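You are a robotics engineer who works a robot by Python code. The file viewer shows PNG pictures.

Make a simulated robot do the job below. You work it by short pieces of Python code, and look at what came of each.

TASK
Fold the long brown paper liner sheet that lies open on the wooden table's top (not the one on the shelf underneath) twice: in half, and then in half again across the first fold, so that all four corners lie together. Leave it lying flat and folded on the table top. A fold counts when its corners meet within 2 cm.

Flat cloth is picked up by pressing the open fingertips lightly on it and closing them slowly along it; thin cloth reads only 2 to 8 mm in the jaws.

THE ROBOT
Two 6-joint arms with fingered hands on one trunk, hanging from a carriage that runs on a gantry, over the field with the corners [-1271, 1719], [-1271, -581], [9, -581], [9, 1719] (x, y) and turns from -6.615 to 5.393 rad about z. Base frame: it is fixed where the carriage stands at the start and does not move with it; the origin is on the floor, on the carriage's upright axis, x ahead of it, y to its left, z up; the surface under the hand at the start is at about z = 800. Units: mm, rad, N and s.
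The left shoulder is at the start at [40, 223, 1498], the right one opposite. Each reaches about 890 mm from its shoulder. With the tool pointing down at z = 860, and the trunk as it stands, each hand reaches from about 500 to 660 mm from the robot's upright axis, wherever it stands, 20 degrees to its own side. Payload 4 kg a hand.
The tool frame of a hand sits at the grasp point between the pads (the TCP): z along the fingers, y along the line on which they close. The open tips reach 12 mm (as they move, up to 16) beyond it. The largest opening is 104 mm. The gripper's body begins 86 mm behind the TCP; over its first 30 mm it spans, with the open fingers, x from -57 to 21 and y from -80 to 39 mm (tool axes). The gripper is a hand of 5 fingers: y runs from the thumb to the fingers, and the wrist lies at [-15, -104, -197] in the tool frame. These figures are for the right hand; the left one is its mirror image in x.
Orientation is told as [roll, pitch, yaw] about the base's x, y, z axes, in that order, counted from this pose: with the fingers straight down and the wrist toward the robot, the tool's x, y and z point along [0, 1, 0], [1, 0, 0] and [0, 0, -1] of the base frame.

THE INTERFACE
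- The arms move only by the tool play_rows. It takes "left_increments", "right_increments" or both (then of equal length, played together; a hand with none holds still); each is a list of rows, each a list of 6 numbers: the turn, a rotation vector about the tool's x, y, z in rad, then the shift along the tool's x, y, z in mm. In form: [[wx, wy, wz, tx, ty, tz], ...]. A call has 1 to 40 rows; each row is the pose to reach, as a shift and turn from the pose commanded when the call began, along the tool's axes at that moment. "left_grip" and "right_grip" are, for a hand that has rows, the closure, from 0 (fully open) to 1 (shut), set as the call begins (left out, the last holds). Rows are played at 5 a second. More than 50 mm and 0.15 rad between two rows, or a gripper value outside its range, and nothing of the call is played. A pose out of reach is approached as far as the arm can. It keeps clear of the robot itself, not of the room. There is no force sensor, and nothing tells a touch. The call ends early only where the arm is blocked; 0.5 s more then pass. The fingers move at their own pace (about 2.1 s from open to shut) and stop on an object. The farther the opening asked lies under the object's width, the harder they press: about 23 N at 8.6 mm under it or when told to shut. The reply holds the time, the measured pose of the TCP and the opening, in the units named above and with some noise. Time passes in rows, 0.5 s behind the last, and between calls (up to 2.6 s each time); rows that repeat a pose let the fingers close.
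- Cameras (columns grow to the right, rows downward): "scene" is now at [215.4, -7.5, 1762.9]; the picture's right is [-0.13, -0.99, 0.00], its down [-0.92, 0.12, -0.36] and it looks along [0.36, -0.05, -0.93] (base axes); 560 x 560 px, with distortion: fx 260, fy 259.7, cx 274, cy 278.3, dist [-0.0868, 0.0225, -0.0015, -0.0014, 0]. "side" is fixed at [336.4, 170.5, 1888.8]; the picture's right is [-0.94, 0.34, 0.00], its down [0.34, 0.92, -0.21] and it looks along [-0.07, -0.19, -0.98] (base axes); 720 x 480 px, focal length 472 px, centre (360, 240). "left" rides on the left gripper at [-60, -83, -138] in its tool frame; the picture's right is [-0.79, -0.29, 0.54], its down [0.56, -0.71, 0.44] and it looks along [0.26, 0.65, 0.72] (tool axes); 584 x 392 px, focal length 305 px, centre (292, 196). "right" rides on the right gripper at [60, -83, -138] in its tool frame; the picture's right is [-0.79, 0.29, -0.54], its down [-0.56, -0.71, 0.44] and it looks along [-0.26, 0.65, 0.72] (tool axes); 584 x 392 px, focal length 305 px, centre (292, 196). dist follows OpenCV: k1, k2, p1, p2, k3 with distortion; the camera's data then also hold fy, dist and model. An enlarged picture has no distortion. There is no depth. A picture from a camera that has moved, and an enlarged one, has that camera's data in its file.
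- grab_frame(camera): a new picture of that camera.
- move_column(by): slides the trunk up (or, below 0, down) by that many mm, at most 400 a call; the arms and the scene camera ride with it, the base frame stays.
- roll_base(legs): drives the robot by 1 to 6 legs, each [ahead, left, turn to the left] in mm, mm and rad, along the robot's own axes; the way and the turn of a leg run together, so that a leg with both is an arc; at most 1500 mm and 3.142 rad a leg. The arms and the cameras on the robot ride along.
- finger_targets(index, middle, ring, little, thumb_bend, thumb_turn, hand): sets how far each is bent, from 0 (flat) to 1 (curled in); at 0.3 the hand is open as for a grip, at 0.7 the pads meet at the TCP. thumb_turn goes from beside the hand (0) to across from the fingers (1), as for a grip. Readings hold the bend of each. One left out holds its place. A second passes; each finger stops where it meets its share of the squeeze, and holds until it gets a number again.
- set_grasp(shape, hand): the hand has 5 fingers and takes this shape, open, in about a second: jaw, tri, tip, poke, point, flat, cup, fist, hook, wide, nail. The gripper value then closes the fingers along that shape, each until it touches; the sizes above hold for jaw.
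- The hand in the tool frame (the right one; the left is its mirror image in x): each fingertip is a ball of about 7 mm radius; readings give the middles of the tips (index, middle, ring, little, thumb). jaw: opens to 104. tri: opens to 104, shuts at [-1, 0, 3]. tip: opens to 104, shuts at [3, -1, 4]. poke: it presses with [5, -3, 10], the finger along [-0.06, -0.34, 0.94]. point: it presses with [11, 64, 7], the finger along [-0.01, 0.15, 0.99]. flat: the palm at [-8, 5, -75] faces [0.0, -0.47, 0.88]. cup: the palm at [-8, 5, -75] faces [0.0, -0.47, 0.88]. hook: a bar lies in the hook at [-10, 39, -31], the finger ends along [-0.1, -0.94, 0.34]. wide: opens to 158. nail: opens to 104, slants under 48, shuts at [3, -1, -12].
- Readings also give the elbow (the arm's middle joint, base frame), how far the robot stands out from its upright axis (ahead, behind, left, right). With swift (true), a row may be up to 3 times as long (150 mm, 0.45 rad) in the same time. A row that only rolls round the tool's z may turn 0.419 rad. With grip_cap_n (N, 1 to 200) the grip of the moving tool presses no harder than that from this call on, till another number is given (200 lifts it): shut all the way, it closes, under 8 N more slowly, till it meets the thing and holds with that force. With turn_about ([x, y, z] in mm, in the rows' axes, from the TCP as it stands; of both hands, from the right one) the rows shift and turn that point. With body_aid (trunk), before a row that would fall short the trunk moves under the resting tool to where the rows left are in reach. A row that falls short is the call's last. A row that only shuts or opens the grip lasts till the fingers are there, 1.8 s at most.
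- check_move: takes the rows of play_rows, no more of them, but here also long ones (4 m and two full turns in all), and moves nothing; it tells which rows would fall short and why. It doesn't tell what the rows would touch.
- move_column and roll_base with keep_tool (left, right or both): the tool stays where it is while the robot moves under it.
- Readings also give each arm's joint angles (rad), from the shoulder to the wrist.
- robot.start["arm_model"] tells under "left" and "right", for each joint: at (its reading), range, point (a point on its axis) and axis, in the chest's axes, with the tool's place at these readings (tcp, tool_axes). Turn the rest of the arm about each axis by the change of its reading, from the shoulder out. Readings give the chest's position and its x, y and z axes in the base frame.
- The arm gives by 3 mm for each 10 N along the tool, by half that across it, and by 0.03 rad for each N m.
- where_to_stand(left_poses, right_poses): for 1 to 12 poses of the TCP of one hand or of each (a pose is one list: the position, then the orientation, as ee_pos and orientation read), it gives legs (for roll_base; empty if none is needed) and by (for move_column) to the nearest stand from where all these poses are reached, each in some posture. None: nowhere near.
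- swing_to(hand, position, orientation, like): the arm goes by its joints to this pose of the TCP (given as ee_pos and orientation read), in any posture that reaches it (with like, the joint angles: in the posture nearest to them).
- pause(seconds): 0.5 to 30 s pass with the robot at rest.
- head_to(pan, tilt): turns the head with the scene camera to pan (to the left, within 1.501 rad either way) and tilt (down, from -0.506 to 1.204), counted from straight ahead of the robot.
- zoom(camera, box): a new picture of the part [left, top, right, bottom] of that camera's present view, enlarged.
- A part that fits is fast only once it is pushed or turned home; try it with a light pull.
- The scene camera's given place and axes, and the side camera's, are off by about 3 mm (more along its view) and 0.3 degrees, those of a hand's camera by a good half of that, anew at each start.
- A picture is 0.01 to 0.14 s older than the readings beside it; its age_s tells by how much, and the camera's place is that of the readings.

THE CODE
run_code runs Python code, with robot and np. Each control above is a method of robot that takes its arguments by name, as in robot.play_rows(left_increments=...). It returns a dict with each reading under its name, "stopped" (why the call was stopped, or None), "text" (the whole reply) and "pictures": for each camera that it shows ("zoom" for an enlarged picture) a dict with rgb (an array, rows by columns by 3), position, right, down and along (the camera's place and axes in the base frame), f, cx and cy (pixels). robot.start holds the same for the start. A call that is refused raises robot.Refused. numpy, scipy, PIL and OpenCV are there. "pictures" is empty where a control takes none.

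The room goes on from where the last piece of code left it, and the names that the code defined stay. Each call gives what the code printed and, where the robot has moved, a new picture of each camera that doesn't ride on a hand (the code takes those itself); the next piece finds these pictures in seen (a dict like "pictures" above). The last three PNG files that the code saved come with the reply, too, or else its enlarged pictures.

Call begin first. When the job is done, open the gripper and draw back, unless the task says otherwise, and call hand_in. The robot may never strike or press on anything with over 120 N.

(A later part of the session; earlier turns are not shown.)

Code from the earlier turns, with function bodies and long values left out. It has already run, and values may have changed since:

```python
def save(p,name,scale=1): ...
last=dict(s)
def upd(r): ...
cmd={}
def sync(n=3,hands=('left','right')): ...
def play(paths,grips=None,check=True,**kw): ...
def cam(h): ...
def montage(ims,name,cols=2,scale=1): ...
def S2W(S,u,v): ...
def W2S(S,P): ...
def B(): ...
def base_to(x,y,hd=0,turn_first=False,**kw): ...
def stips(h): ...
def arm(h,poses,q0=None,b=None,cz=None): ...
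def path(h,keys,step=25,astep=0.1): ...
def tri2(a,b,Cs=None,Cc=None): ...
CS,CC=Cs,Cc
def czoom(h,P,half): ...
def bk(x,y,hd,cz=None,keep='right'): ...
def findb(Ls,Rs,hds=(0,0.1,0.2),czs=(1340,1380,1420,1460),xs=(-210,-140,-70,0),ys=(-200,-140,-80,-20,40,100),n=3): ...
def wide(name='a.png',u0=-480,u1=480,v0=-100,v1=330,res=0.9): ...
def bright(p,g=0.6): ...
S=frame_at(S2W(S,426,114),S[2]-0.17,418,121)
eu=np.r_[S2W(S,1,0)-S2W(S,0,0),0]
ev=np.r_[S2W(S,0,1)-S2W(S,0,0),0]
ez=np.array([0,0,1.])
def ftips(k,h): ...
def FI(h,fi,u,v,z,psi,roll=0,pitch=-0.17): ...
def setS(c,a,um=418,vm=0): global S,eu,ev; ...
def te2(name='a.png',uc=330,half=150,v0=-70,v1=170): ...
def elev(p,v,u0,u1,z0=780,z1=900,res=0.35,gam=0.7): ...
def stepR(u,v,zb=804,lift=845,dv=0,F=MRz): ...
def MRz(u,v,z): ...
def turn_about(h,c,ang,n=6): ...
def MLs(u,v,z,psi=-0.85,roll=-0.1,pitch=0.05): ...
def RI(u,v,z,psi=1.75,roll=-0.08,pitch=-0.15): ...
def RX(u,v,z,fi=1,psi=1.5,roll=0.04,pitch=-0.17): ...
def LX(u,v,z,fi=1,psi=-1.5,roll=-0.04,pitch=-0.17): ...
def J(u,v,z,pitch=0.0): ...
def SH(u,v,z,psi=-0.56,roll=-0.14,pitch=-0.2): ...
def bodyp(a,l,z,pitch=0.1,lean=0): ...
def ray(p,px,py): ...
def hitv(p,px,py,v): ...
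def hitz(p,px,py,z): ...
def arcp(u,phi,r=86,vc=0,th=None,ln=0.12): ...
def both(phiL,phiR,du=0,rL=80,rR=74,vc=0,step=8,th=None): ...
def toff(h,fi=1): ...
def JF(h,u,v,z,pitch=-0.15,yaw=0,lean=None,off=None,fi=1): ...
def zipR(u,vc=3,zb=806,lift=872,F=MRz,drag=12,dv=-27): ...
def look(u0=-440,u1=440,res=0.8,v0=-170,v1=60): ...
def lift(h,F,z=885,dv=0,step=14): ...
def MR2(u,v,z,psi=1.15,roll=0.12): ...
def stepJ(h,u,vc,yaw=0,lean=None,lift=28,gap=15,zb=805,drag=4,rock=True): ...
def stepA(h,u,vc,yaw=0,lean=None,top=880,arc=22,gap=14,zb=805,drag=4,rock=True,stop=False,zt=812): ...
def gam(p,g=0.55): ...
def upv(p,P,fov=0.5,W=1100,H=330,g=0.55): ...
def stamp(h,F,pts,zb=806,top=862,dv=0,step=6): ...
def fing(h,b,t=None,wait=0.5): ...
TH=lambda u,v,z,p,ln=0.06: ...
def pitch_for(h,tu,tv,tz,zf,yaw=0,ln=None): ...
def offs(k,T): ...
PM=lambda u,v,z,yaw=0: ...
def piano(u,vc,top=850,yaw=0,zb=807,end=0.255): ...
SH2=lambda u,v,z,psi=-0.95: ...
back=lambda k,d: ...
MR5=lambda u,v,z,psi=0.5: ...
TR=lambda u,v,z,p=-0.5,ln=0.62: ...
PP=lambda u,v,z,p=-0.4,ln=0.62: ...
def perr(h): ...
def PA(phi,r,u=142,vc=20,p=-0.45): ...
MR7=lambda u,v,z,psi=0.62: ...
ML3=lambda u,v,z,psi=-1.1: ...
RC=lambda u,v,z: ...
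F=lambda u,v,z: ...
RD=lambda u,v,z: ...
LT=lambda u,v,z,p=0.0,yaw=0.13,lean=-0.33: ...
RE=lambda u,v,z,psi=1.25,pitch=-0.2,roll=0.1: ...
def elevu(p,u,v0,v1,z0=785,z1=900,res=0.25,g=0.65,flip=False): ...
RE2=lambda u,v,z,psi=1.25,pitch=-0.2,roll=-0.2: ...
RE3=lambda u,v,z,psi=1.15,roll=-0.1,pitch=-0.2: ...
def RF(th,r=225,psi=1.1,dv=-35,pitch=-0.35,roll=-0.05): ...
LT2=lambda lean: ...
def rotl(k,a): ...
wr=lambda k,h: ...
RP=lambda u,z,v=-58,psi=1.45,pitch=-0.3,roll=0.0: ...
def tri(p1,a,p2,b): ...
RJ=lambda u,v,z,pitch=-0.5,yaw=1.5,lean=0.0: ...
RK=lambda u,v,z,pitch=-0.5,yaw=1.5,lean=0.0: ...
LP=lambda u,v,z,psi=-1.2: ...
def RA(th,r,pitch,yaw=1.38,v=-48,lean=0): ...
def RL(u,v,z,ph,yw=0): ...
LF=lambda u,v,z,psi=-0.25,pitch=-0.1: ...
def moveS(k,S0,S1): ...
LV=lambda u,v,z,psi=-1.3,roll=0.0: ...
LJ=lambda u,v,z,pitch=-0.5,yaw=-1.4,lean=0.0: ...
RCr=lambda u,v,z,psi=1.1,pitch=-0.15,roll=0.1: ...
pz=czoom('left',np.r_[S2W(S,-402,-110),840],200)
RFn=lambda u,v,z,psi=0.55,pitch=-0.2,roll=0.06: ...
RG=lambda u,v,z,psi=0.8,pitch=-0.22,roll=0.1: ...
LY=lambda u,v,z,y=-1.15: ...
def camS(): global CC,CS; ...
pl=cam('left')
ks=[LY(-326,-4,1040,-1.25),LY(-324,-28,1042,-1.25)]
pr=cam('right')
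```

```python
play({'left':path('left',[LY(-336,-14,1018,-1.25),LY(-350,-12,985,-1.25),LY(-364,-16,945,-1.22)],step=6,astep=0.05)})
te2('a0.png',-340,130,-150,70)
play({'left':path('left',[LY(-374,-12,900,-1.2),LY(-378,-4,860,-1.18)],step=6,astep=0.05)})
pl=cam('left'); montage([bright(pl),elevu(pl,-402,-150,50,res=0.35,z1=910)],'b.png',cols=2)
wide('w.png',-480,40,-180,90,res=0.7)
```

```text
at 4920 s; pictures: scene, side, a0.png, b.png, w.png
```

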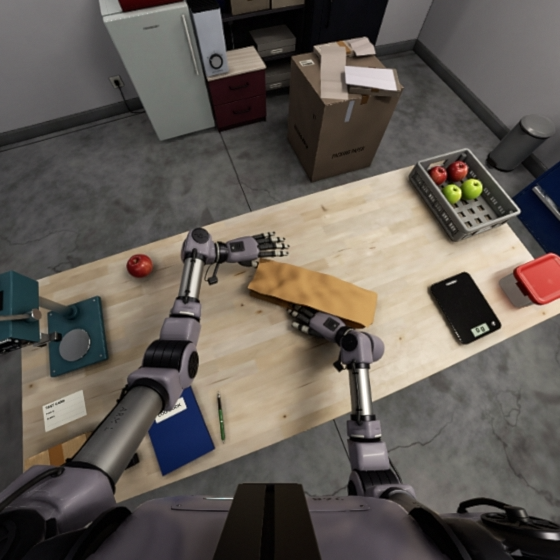

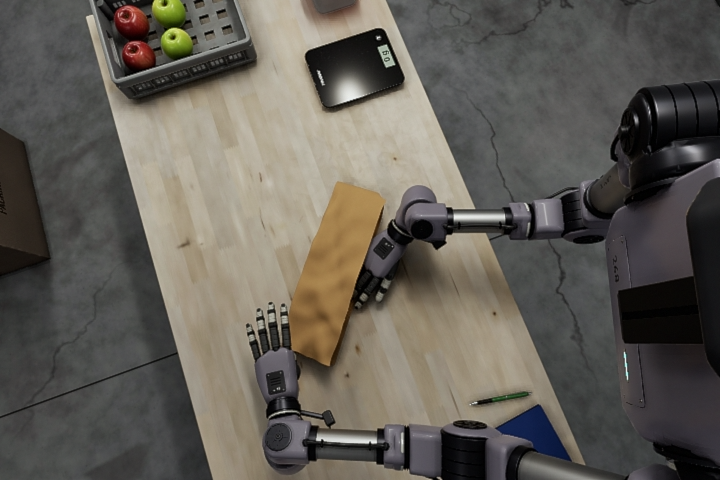

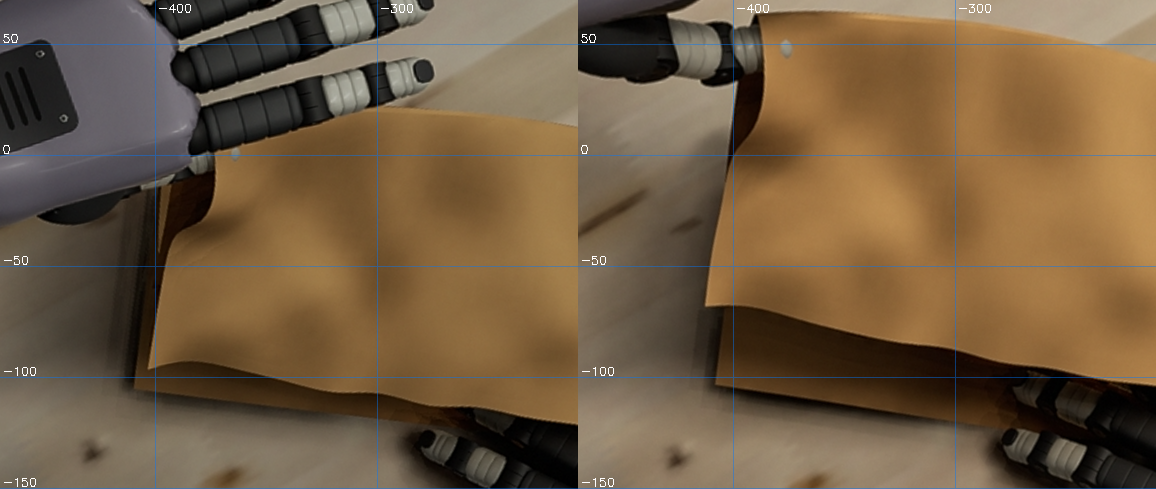

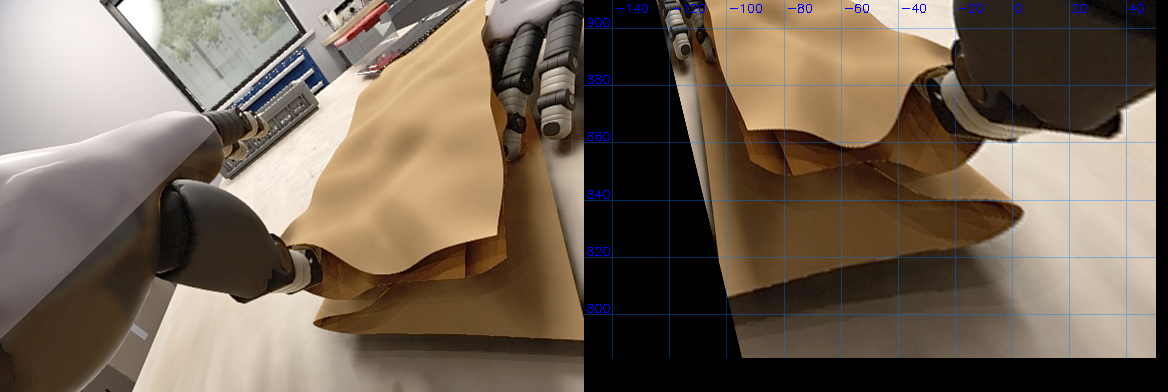

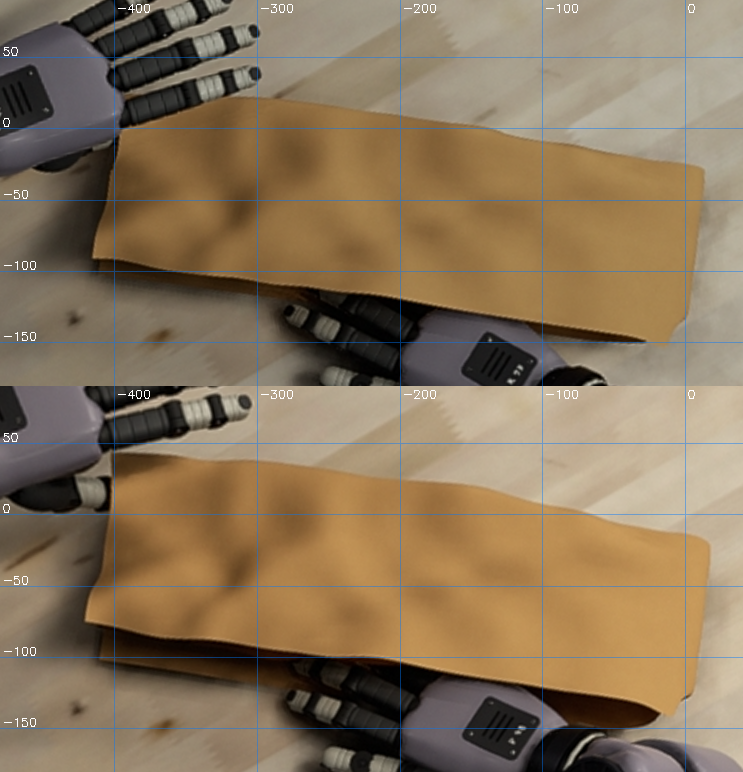

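```python
ks=[LJ(-380,0,835,-0.45,-1.15),LJ(-381,0,812,-0.38,-1.15)]
print(arm('left',ks).round(2))
play({'left':path('left',ks,step=5,astep=0.05)})
print(stips('left'))
k=cmd['right']
play({'right':path('right',[(k[0]+ez*7,k[1]),(k[0]+ez*7-ev*55+eu*20,k[1]),(k[0]+ez*90-ev*70+eu*90,k[1])],step=9)})
pl=cam('left'); montage([bright(pl),elevu(pl,-405,-150,50,res=0.35,z1=910)],'b.png',cols=2)
wide('w.png',-480,60,-200,90,res=0.7)
```

```text
[[ 0.    0.19  0.34  0.57 -0.06  0.    0.87  1.06 -1.26 -1.56]
 [ 0.    0.15  0.33  0.62 -0.07  0.    0.74  1.   -1.2  -1.6 ]]
[[-305.0, 25.0, 865.0], [-307.0, 52.0, 859.0], [-325.0, 71.0, 864.0], [-356.0, 85.0, 872.0], [-380.0, 0.0, 813.0]]
at 4928 s; pictures: scene, side, b.png, w.png
```

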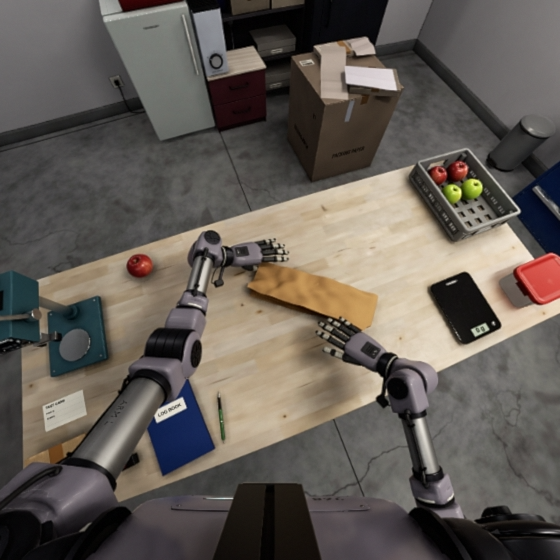

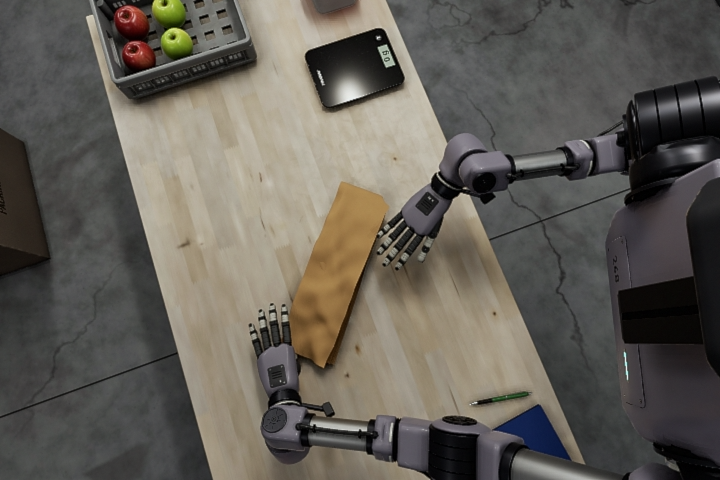

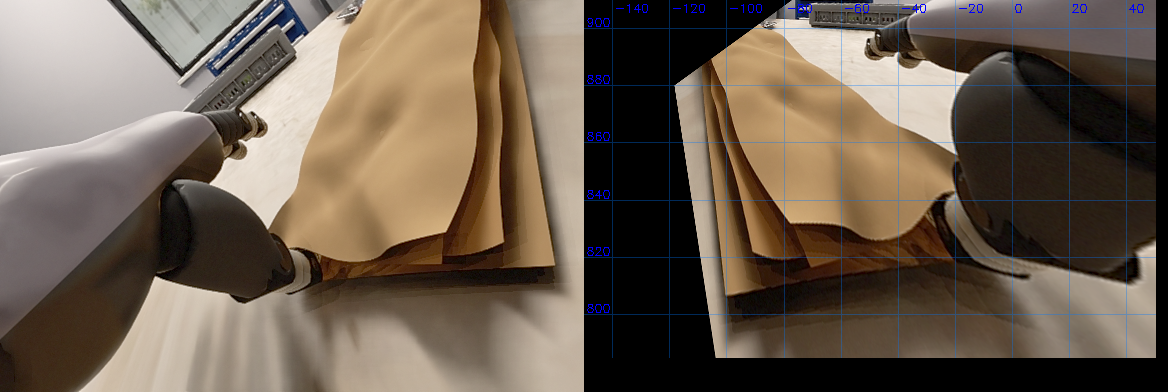

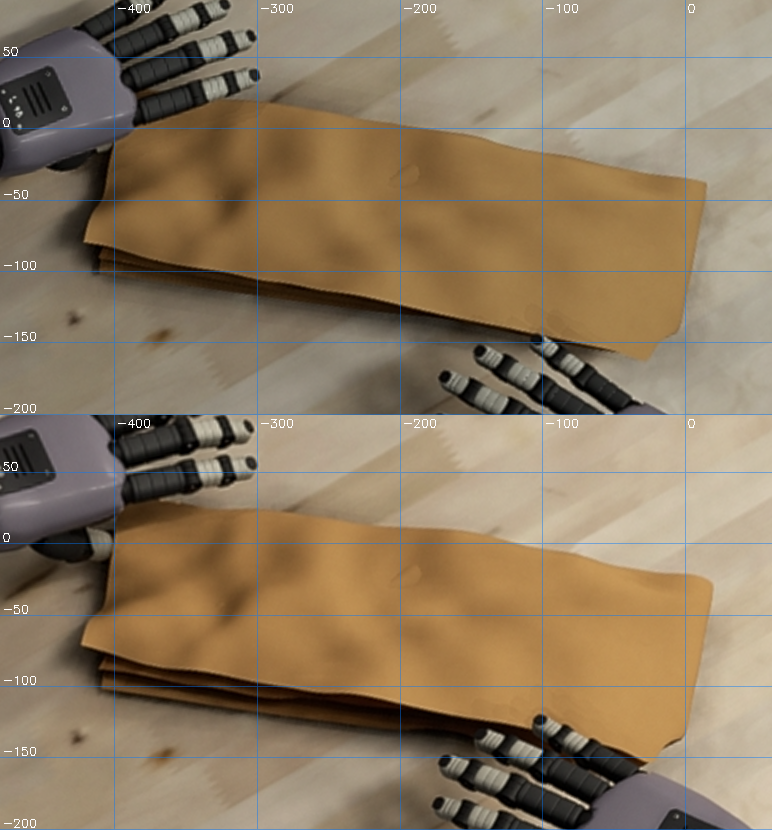

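```python
setS(S2W(S,22.7,-42.9),S[2]-0.15,0,0); print(S)
RC=lambda u,v,z,psi=1.2,pitch=-0.2,roll=0.08: FI('right',1,u,v,z,psi,roll,pitch)
print(ftips(RC(-45,-60,810),'right').round(0))
ks=[RC(-45,-60,900),RC(-45,-60,810),RC(-15,-25,808),RC(-15,-95,808)]
print(arm('right',ks).round(2), wr(ks[2],'right'), (ks[2][0]+ks[2][1]@np.array([60,-83,-138])).round(0),(ks[2][0]+ks[2][1]@np.array([-15,-104,-197])).round(0))
```

```text
[ 242.087 -202.392   -0.675]
[[ -43.  -87.  814.]
 [ -45.  -60.  810.]
 [ -27.  -41.  811.]
 [   6.  -27.  815.]
 [ -12. -124.  830.]]
[[ 0.    0.25  0.61 -0.43  0.9   0.    1.9   1.56 -0.78 -0.96]
 [ 0.    0.29  0.88 -0.27  0.64  0.    1.59  1.49 -0.93 -1.23]
 [ 0.    0.29  1.   -0.15  0.67  0.    1.41  1.58 -1.   -1.34]
 [ 0.    0.27  0.75 -0.4   0.73  0.    1.62  1.64 -0.84 -1.32]] [216. -98. 939.] [  19. -225.  891.] [  31. -309.  939.]
at 4928 s; pictures: none, as the robot has not moved
```

```python
play({'right':path('right',[RC(-60,-90,920,1.1),RC(-48,-58,895)],step=18)})
play({'right':path('right',[RC(-48,-58,850),RC(-48,-58,812)],step=7)})
print(stips('right'))
pl=cam('left'); pr=cam('right'); montage([bright(pl),bright(pr)],'b.png',cols=2)
wide('w.png',-480,100,-190,70,res=0.7)
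```

```text
[[-48.0, -84.0, 820.0], [-50.0, -57.0, 817.0], [-31.0, -37.0, 815.0], [-0.0, -23.0, 820.0], [-16.0, -122.0, 834.0]]
at 4935 s; pictures: scene, side, b.png, w.png
```

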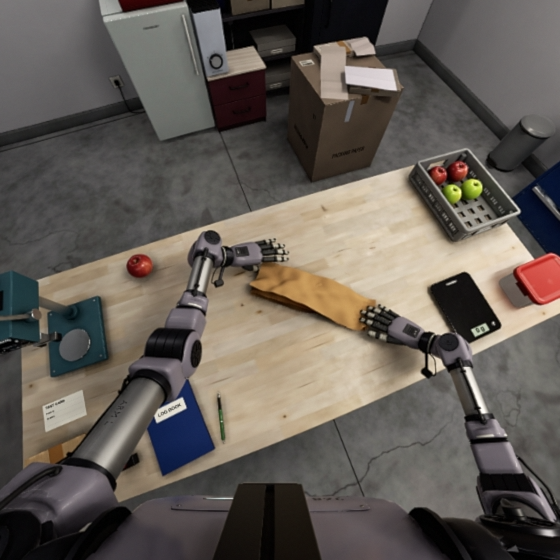

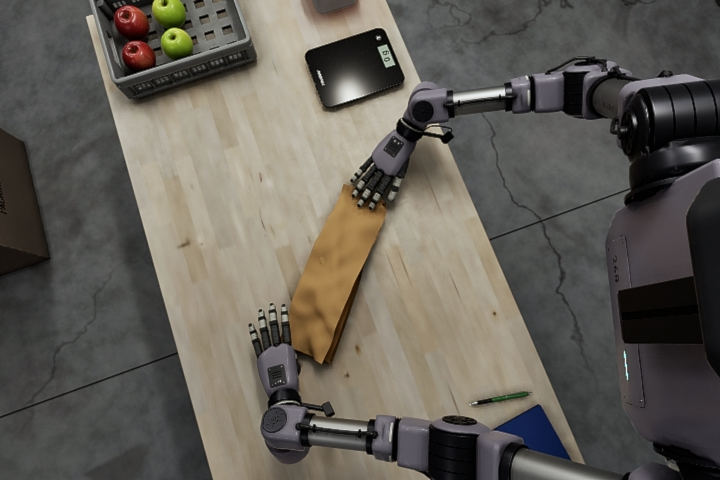

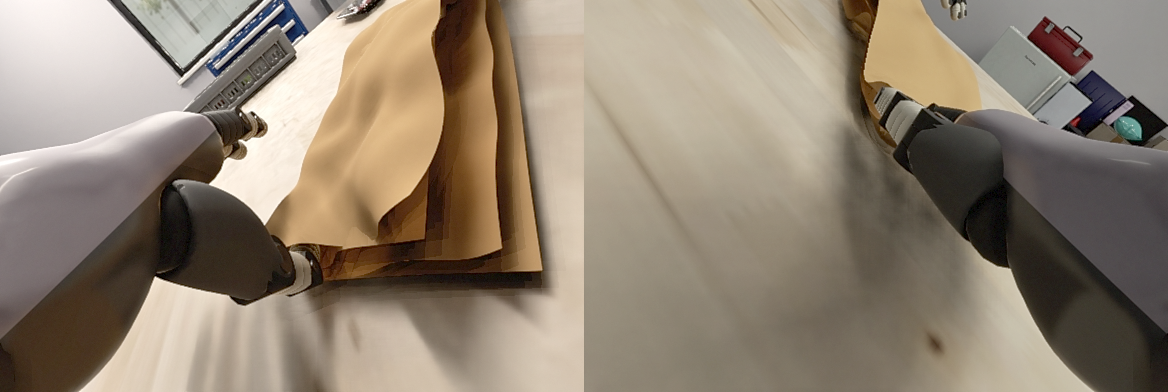

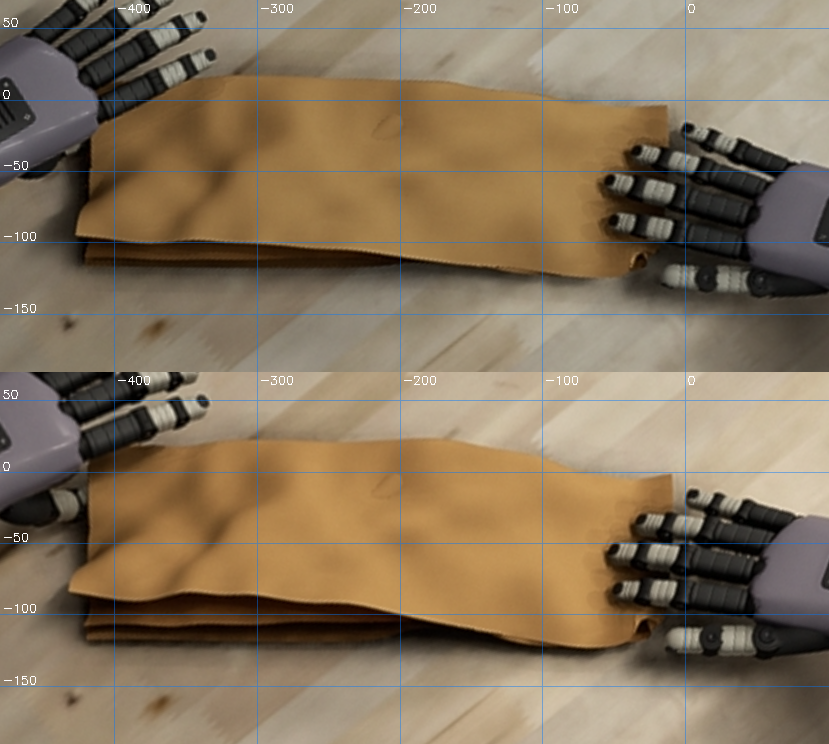

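```python
RC2=lambda u,v,z: RC(u,v,z,1.35)
out=stamp('right',RC2,[(-27,-58),(-25,-24),(-32,-92)],zb=810,top=845)
print(out)
lift('right',RC2,z=880)
play({'right':path('right',[RC(20,-130,900,1.0)],step=18)})
pl=cam('left'); pr=cam('right'); montage([bright(pl),bright(pr)],'b.png',cols=2)
wide('w.png',-480,100,-190,70,res=0.7)
```

```text
[[817, 813, 811, 818], [815, 812, 811, 817], [816, 816, 813, 819]]
Traceback (most recent call last):
  File "code712", line 6, in <module>
    play({'right':path('right',[RC(20,-130,900,1.0)],step=18)})
    ~~~~^^^^^^^^^^^^^^^^^^^^^^^^^^^^^^^^^^^^^^^^^^^^^^^^^^^^^^^
  File "code9", line 12, in play
    if bad: raise RuntimeError('would fall short: %s'%bad)
            ^^^^^^^^^^^^^^^^^^^^^^^^^^^^^^^^^^^^^^^^^^^^^^
RuntimeError: would fall short: [('right hand would fall short', 'row 5 (row 5: joint 4 at its end (1 is at the shoulder); short by 4.0 mm and 0.017 rad; another posture of the arm reaches the last pose; with body_aid the robot looks for a place from which the rows are in reach)')]
at 4948 s; pictures: scene, side
```

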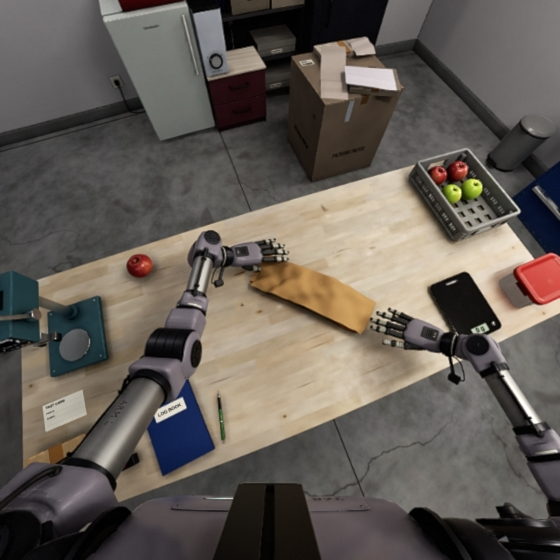

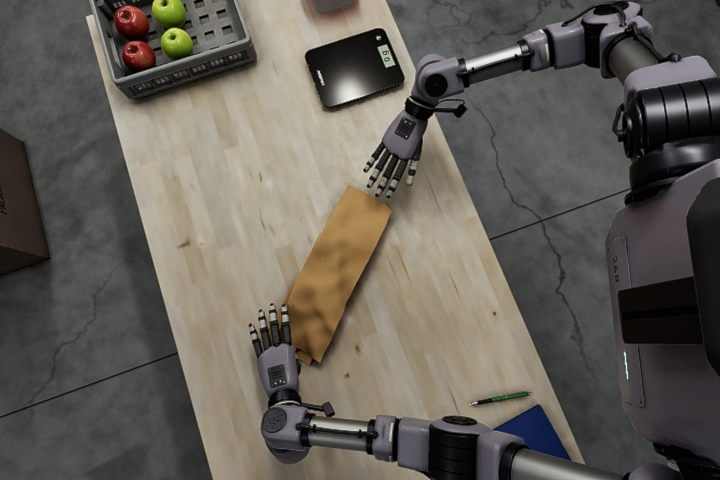

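```python
pl=cam('left'); pr=cam('right'); montage([bright(pl),upv(pr,np.r_[S2W(S,-120,-80),830],0.5,700,392)],'b.png',cols=2)
wide('w.png',-480,60,-190,70,res=0.6)
```

```text
at 4948 s; pictures: b.png, w.png
```

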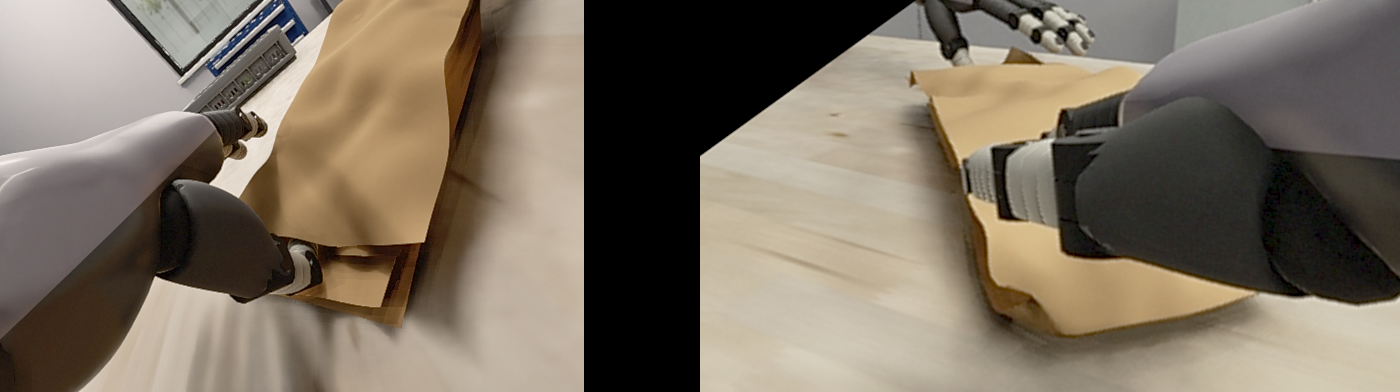

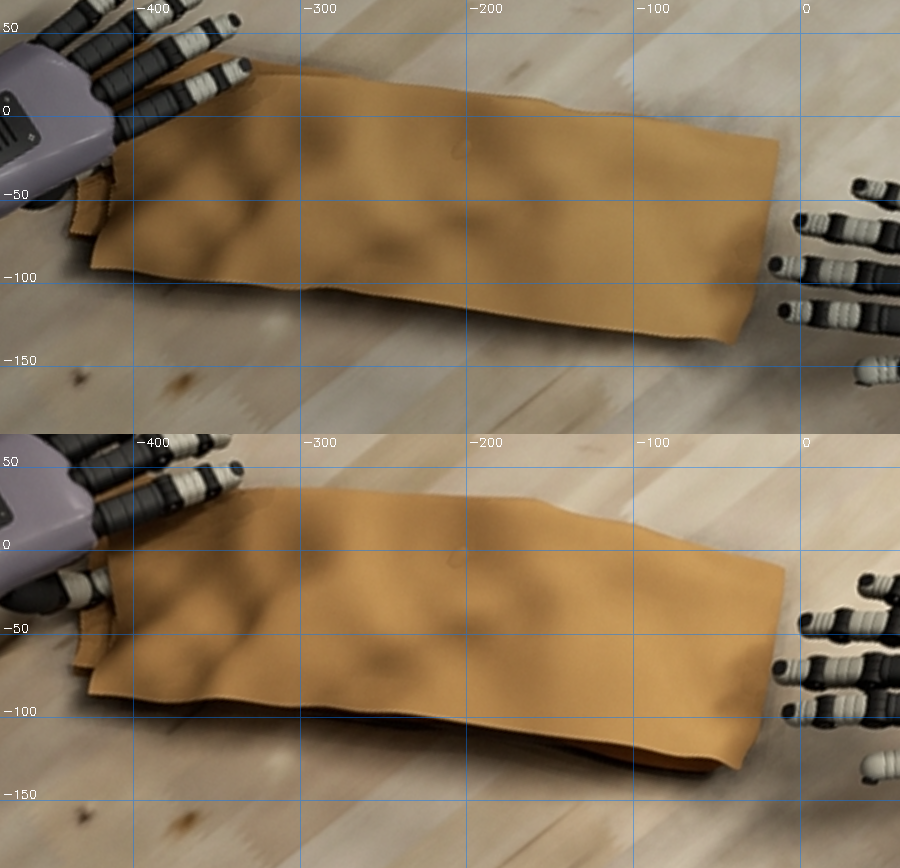

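```python
play({'right':path('right',[RC2(-40,-66,850),RC2(-40,-66,812)],step=8)})
k=cmd['left']
play({'left':path('left',[(k[0]+ez*6,k[1]),(k[0]+ez*8-eu*55-ev*10,k[1])],step=6)})
k=LJ(-495,-25,835,-0.45,-1.2); print(arm('left',[k]).round(2))
play({'left':path('left',[k],step=10)})
pz=czoom('left',np.r_[S2W(S,-430,-40),820],200)
montage([bright(cam('left')),elevu(pz,-428,-130,70,res=0.25,z1=880)],'b.png',cols=2)
wide('w.png',-500,40,-190,90,res=0.6)
```

```text
[[ 0.1   0.01  0.07  1.    0.08  0.    0.1   1.16 -1.4  -2.01]]
Traceback (most recent call last):
  File "code714", line 6, in <module>
    play({'left':path('left',[k],step=10)})
    ~~~~^^^^^^^^^^^^^^^^^^^^^^^^^^^^^^^^^^^
  File "code9", line 12, in play
    if bad: raise RuntimeError('would fall short: %s'%bad)
            ^^^^^^^^^^^^^^^^^^^^^^^^^^^^^^^^^^^^^^^^^^^^^^
RuntimeError: would fall short: [('left hand would fall short', 'row 2, 3, 4 (row 2: the arm is stretched; short by 8.0 mm and 0.052 rad; the last pose is in reach with the trunk moved by -200.0 mm; with body_aid the robot looks for a place from which the rows are in reach)')]
at 4954 s; pictures: scene, side
```

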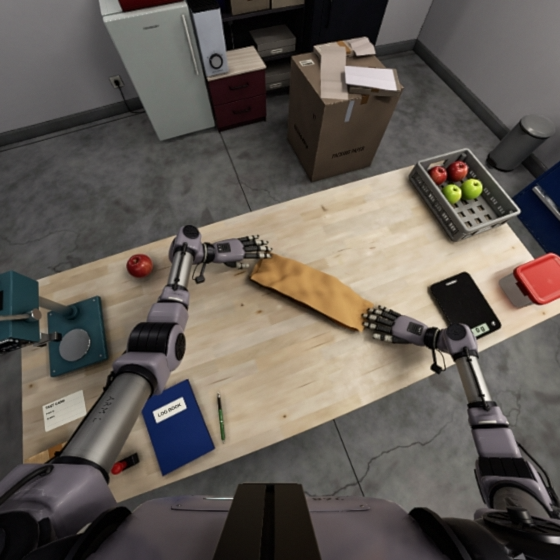

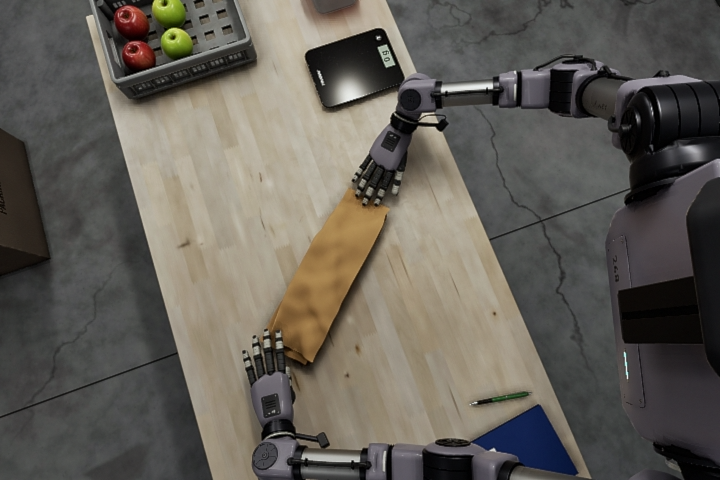

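```python
k=cmd['left']
play({'left':path('left',[(k[0]+ez*70-ev*20-eu*10,k[1])],step=10)})
play({'left':path('left',[bodyp(470,270,1000,-0.2,-0.1)],step=22)})
wide('w0.png',-500,40,-190,90,res=0.9)
kR=cmd['right']; S0=S.copy(); S0[2]-=0.1; S1=np.array([400.,-200.,0.0])
k1=moveS(kR,S0,S1)
b=findb([],[kR,k1],hds=(-0.3,-0.15,0),czs=(1365,),xs=(-160,-120,-80),ys=(-50,0,50,100,150),n=3)
```

```text
(0.16, 0, 1365, -80, 0, [], [0.0, 0.31, 0.42, 0.11, 1.38, 1043.91, -0.76])
(0.15, 0, 1365, -120, 0, [], [0.0, 0.3, 0.47, 0.1, 1.21, 1037.23, -0.82])
(0.14, -0.15, 1365, -80, 0, [], [0.0, 0.32, 0.37, 0.02, 1.23, 1025.45, -0.96])
at 4960 s; pictures: scene, side, w0.png
```

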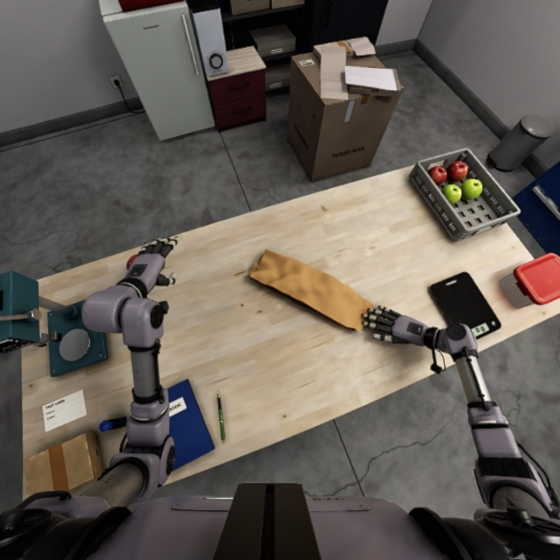

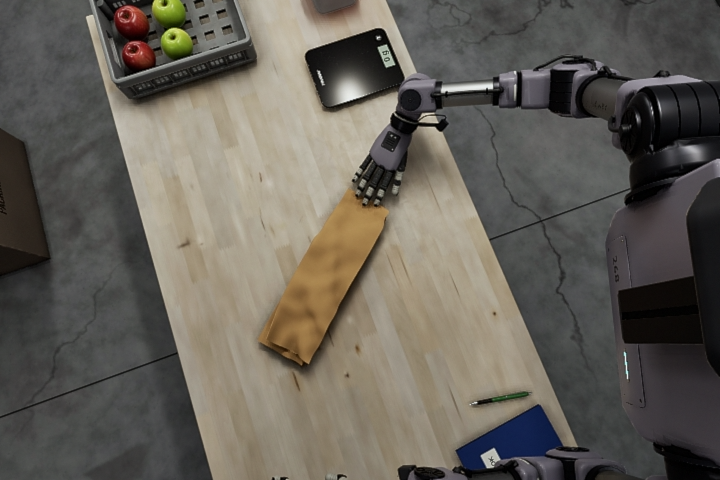

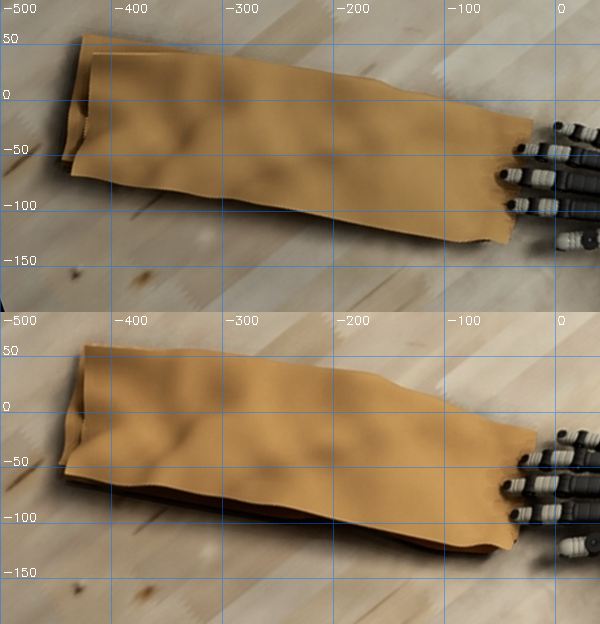

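```python
setS(S2W(S,-22,-18),S[2]-0.19,0,0); print(S)
kR=cmd['right']
bk(-110,10,-0.05,keep='right')
play({'right':path('right',[kR],step=5,astep=0.05)})
S0=S.copy(); S1=np.array([400.,-200.,0.0])
ks=[moveS(kR,S0,S0+(S1-S0)*t) for t in np.linspace(0,1,11)[1:]]
print(arm('right',ks[-1:]).round(2))
play({'right':path('right',ks,step=9,astep=0.035)})
setS(S1[:2],S1[2],0,0)
wide('w.png',-480,60,-190,70,res=0.6)
```

```text
[ 241.782 -173.969   -0.865]
[-114.5, 13.5, -0.055] None [ 90.5 -70.8 771.6] [-377.7 -246.4  998.3]
[[ 0.    0.15  0.39  0.52  0.27  0.    0.78  1.05 -1.62 -1.84]]
at 4980 s; pictures: scene, side, w.png
```

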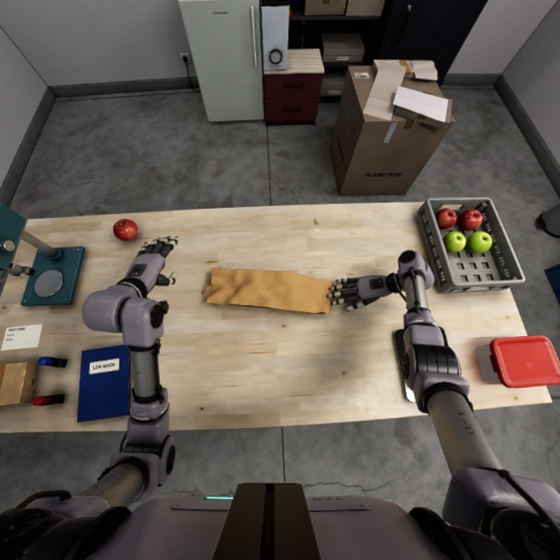

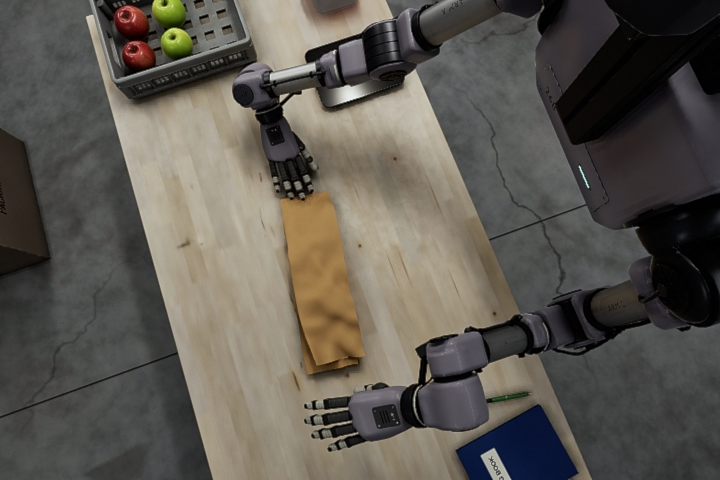

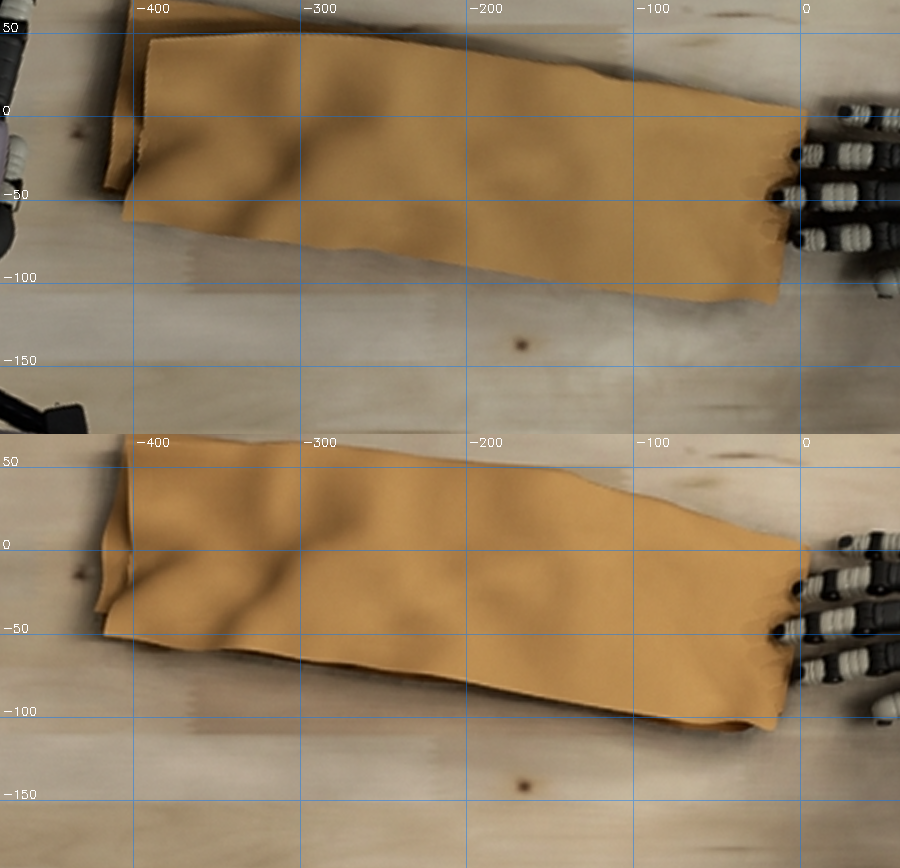

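```python
lift('right',lambda u,v,z:(cmd['right'][0]+ez*(z-ftips(cmd['right'],'right')[1][2]),cmd['right'][1]),z=900)
setS(S2W(S,4,4),S[2]-0.165,0,0); print(S)
RV=lambda u,v,z,psi=0.9: FI('right',1,u,v,z,psi,0.1,-0.2)
kL=LJ(-480,-75,835,-0.45,-1.35); kR=RV(-120,-150,850)
b=findb([kL],[kR],hds=(-0.3,-0.15),czs=(1365,),xs=(-160,-120,-80),ys=(50,100,150,200,250),n=3)
```

```text
[ 404.    -204.      -0.165]
(0.22, -0.3, 1365, -80, 250, [0.0, 0.37, 0.65, 0.25, 1.51, 1036.39, -1.29], [0.0, 0.37, 0.75, 0.47, 1.76, 1057.29, -1.17])
(0.2, -0.3, 1365, -80, 200, [0.0, 0.35, 0.73, 0.38, 1.5, 1047.88, -1.28], [0.0, 0.38, 0.66, 0.33, 1.85, 1041.57, -1.2])
(0.18, -0.3, 1365, -120, 250, [0.0, 0.33, 0.65, 0.25, 1.34, 1047.77, -1.31], [0.0, 0.39, 0.78, 0.39, 1.67, 1045.09, -1.23])
at 4982 s; pictures: scene, side
```

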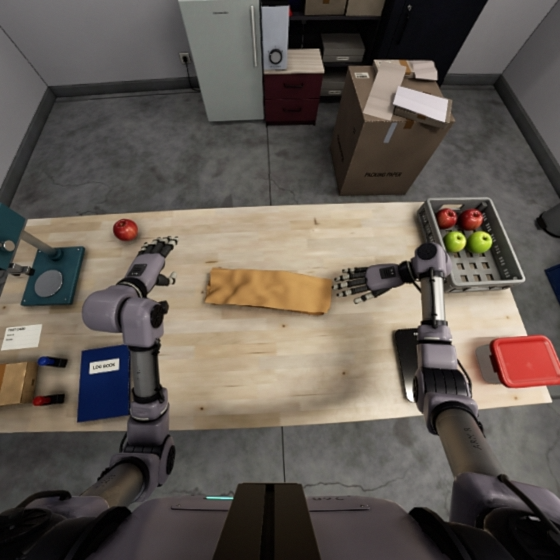

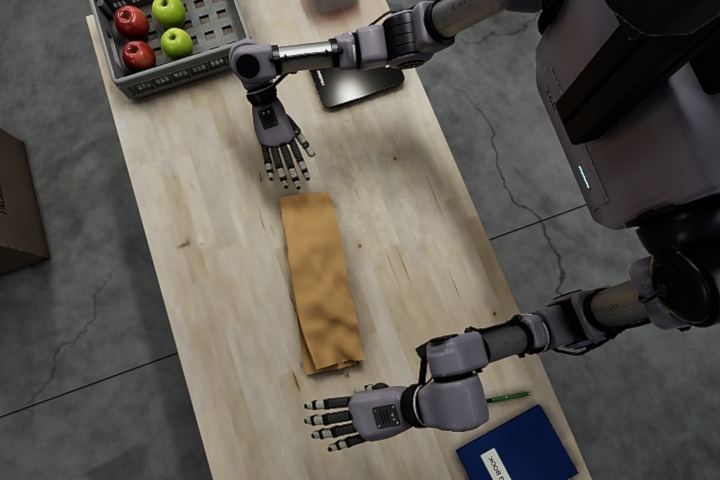

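```python
play({'right':path('right',[RV(0,-120,960,1.1)],step=18)})
base_to(-130,260,-0.25); print(B(),last['stopped'])
play({'left':path('left',[LJ(-490,-75,930,-0.45,-1.2),kL],step=18)})
play({'right':path('right',[RV(-170,-200,940,0.8),RV(-170,-185,830,0.8)],step=18)})
camS()
pz=czoom('left',np.r_[S2W(S,-415,-70),825],170)
e1=elevu(pz,-415,-170,30,res=0.22,z1=890)
pr=cam('right')
montage([e1,upv(pr,np.r_[S2W(S,-330,-125),830],0.42,910,400)],'b.png',cols=1)
wide('w.png',-470,40,-180,50,res=0.5)
```

```text
[-131.2, 265.3, -0.248] None
at 4995 s; pictures: scene, side, b.png, w.png
```

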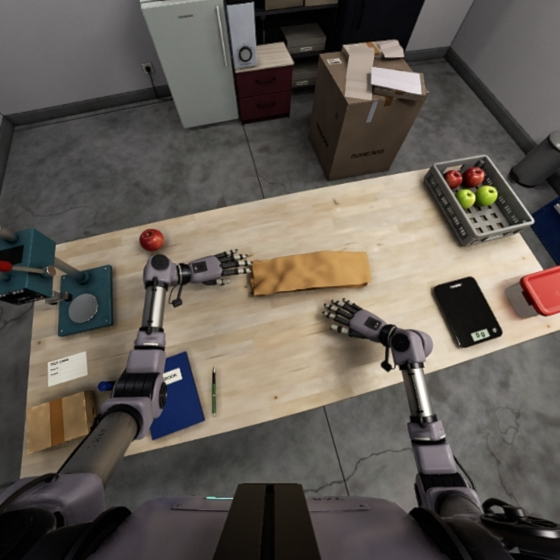

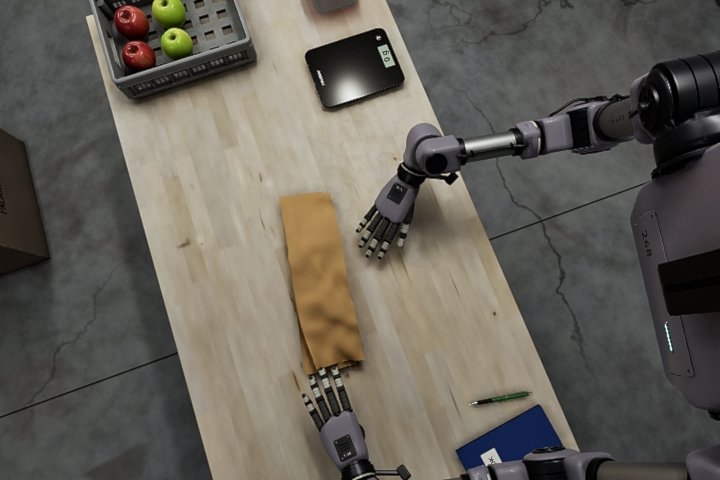

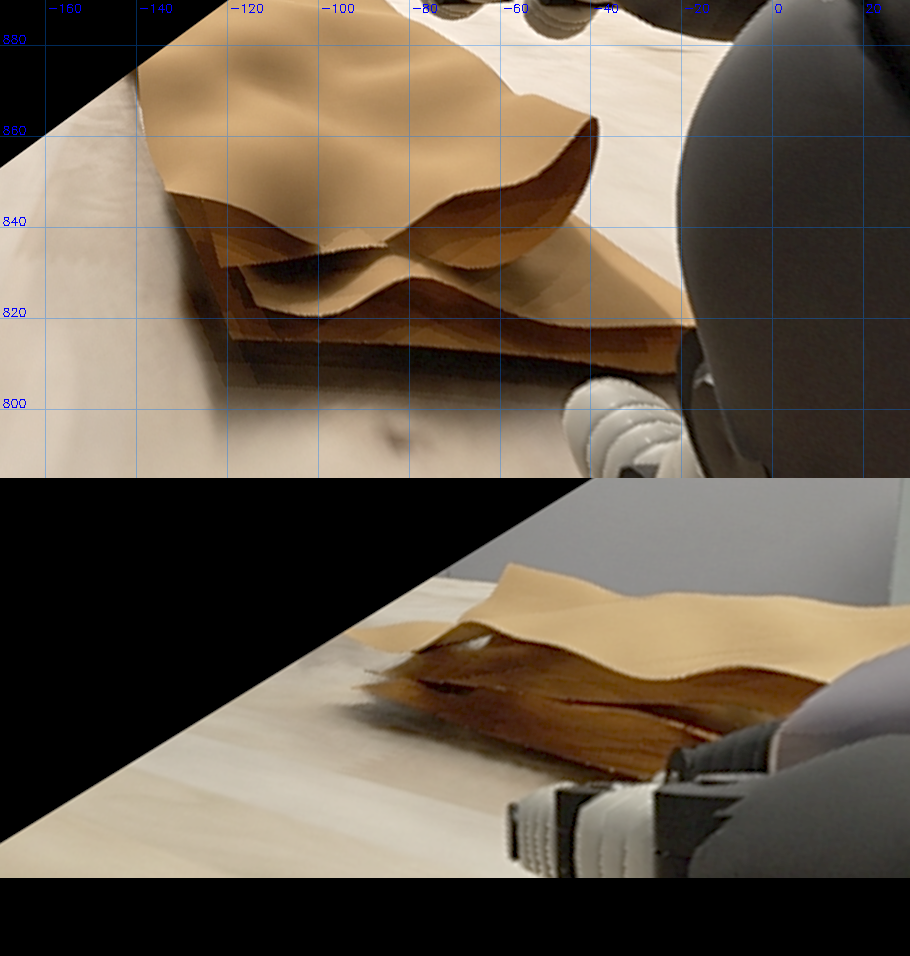

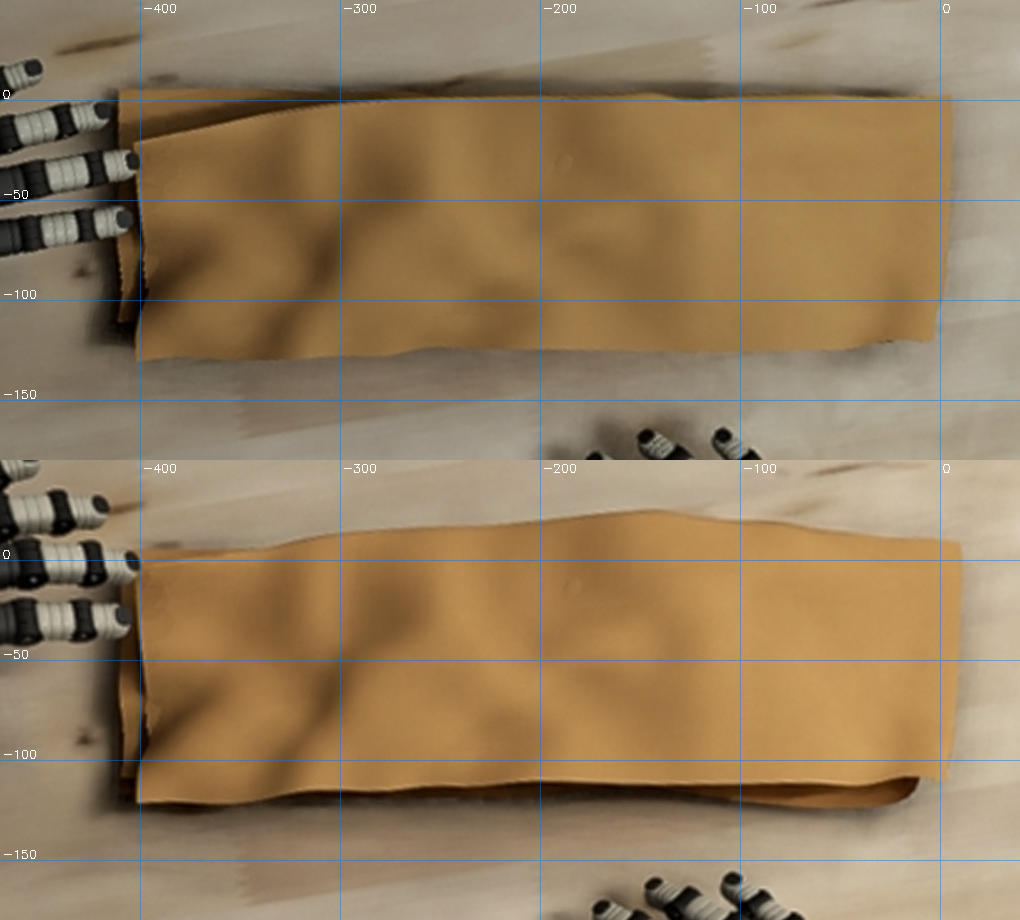

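```python
play({'left':path('left',[LJ(-490,-110,940,-0.35,-1.0)],step=18)})
r=robot.set_grasp(shape='flat',hand='left'); upd(r); sync()
play({'left':[cmd['left']]*3},{'left':0.4},check=False,grip_cap_n=200)
LE=lambda u,v,z,psi=-0.45,pitch=-0.15,roll=-0.06: FI('left',1,u,v,z,psi,roll,pitch)
print(ftips(LE(-365,-24,812),'left').round(0))
ks=[LE(-365,-24,880),LE(-365,-24,812),LE(-365,-100,812),LE(-270,-14,812)]
print(arm('left',ks).round(2))
RC=lambda u,v,z,psi=1.0,pitch=-0.2,roll=0.08: FI('right',1,u,v,z,psi,roll,pitch)
print(arm('right',[RC(-30,-40,812),RC(-140,-16,812,0.6)]).round(2))
b=findb(ks,[RC(-30,-40,812),RC(-140,-16,812,0.6)],hds=(-0.25,-0.1),czs=(1365,),xs=(-180,-130),ys=(50,100,150,200),n=3)
```

```text
[[-348.  -44.  816.]
 [-365.  -24.  812.]
 [-391.  -22.  814.]
 [-424.  -34.  820.]
 [-345.  -93.  834.]]
[[ 0.    0.43 -0.05 -0.04 -0.45  0.    1.7  -0.03 -0.95 -0.52]
 [ 0.    0.37  0.03 -0.02 -0.37  0.    1.48  0.04 -0.74 -0.51]
 [ 0.    0.38 -0.05 -0.24 -0.45  0.    1.68  0.06 -0.75 -0.64]
 [ 0.    0.26 -0.13  0.07 -0.53  0.    1.23 -0.22 -0.58 -0.37]]
[[ 0.08  0.02  0.57  0.6   0.41  0.    0.61  1.24 -1.35 -1.67]
 [ 0.    0.33  0.58  0.17  0.18  0.    1.32  0.89 -0.96 -0.95]]
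(-0.08, -0.1, 1365, -180, 50, [0.0, 0.38, 0.23, -0.18, 1.41, 1019.8, -0.87], [0.0, 0.32, 0.2, -0.2, 1.27, 1026.17, -0.82])
(-0.09, -0.25, 1365, -180, 100, [0.0, 0.38, 0.24, -0.16, 1.47, 1020.22, -0.8], [0.0, 0.23, 0.19, -0.21, 0.96, 1039.36, -0.88])
(-0.09, -0.1, 1365, -130, 50, [0.0, 0.38, 0.19, -0.21, 1.57, 1019.98, -0.89], [0.0, 0.36, 0.19, -0.21, 1.47, 1020.21, -0.85])
at 5005 s; pictures: scene, side
```

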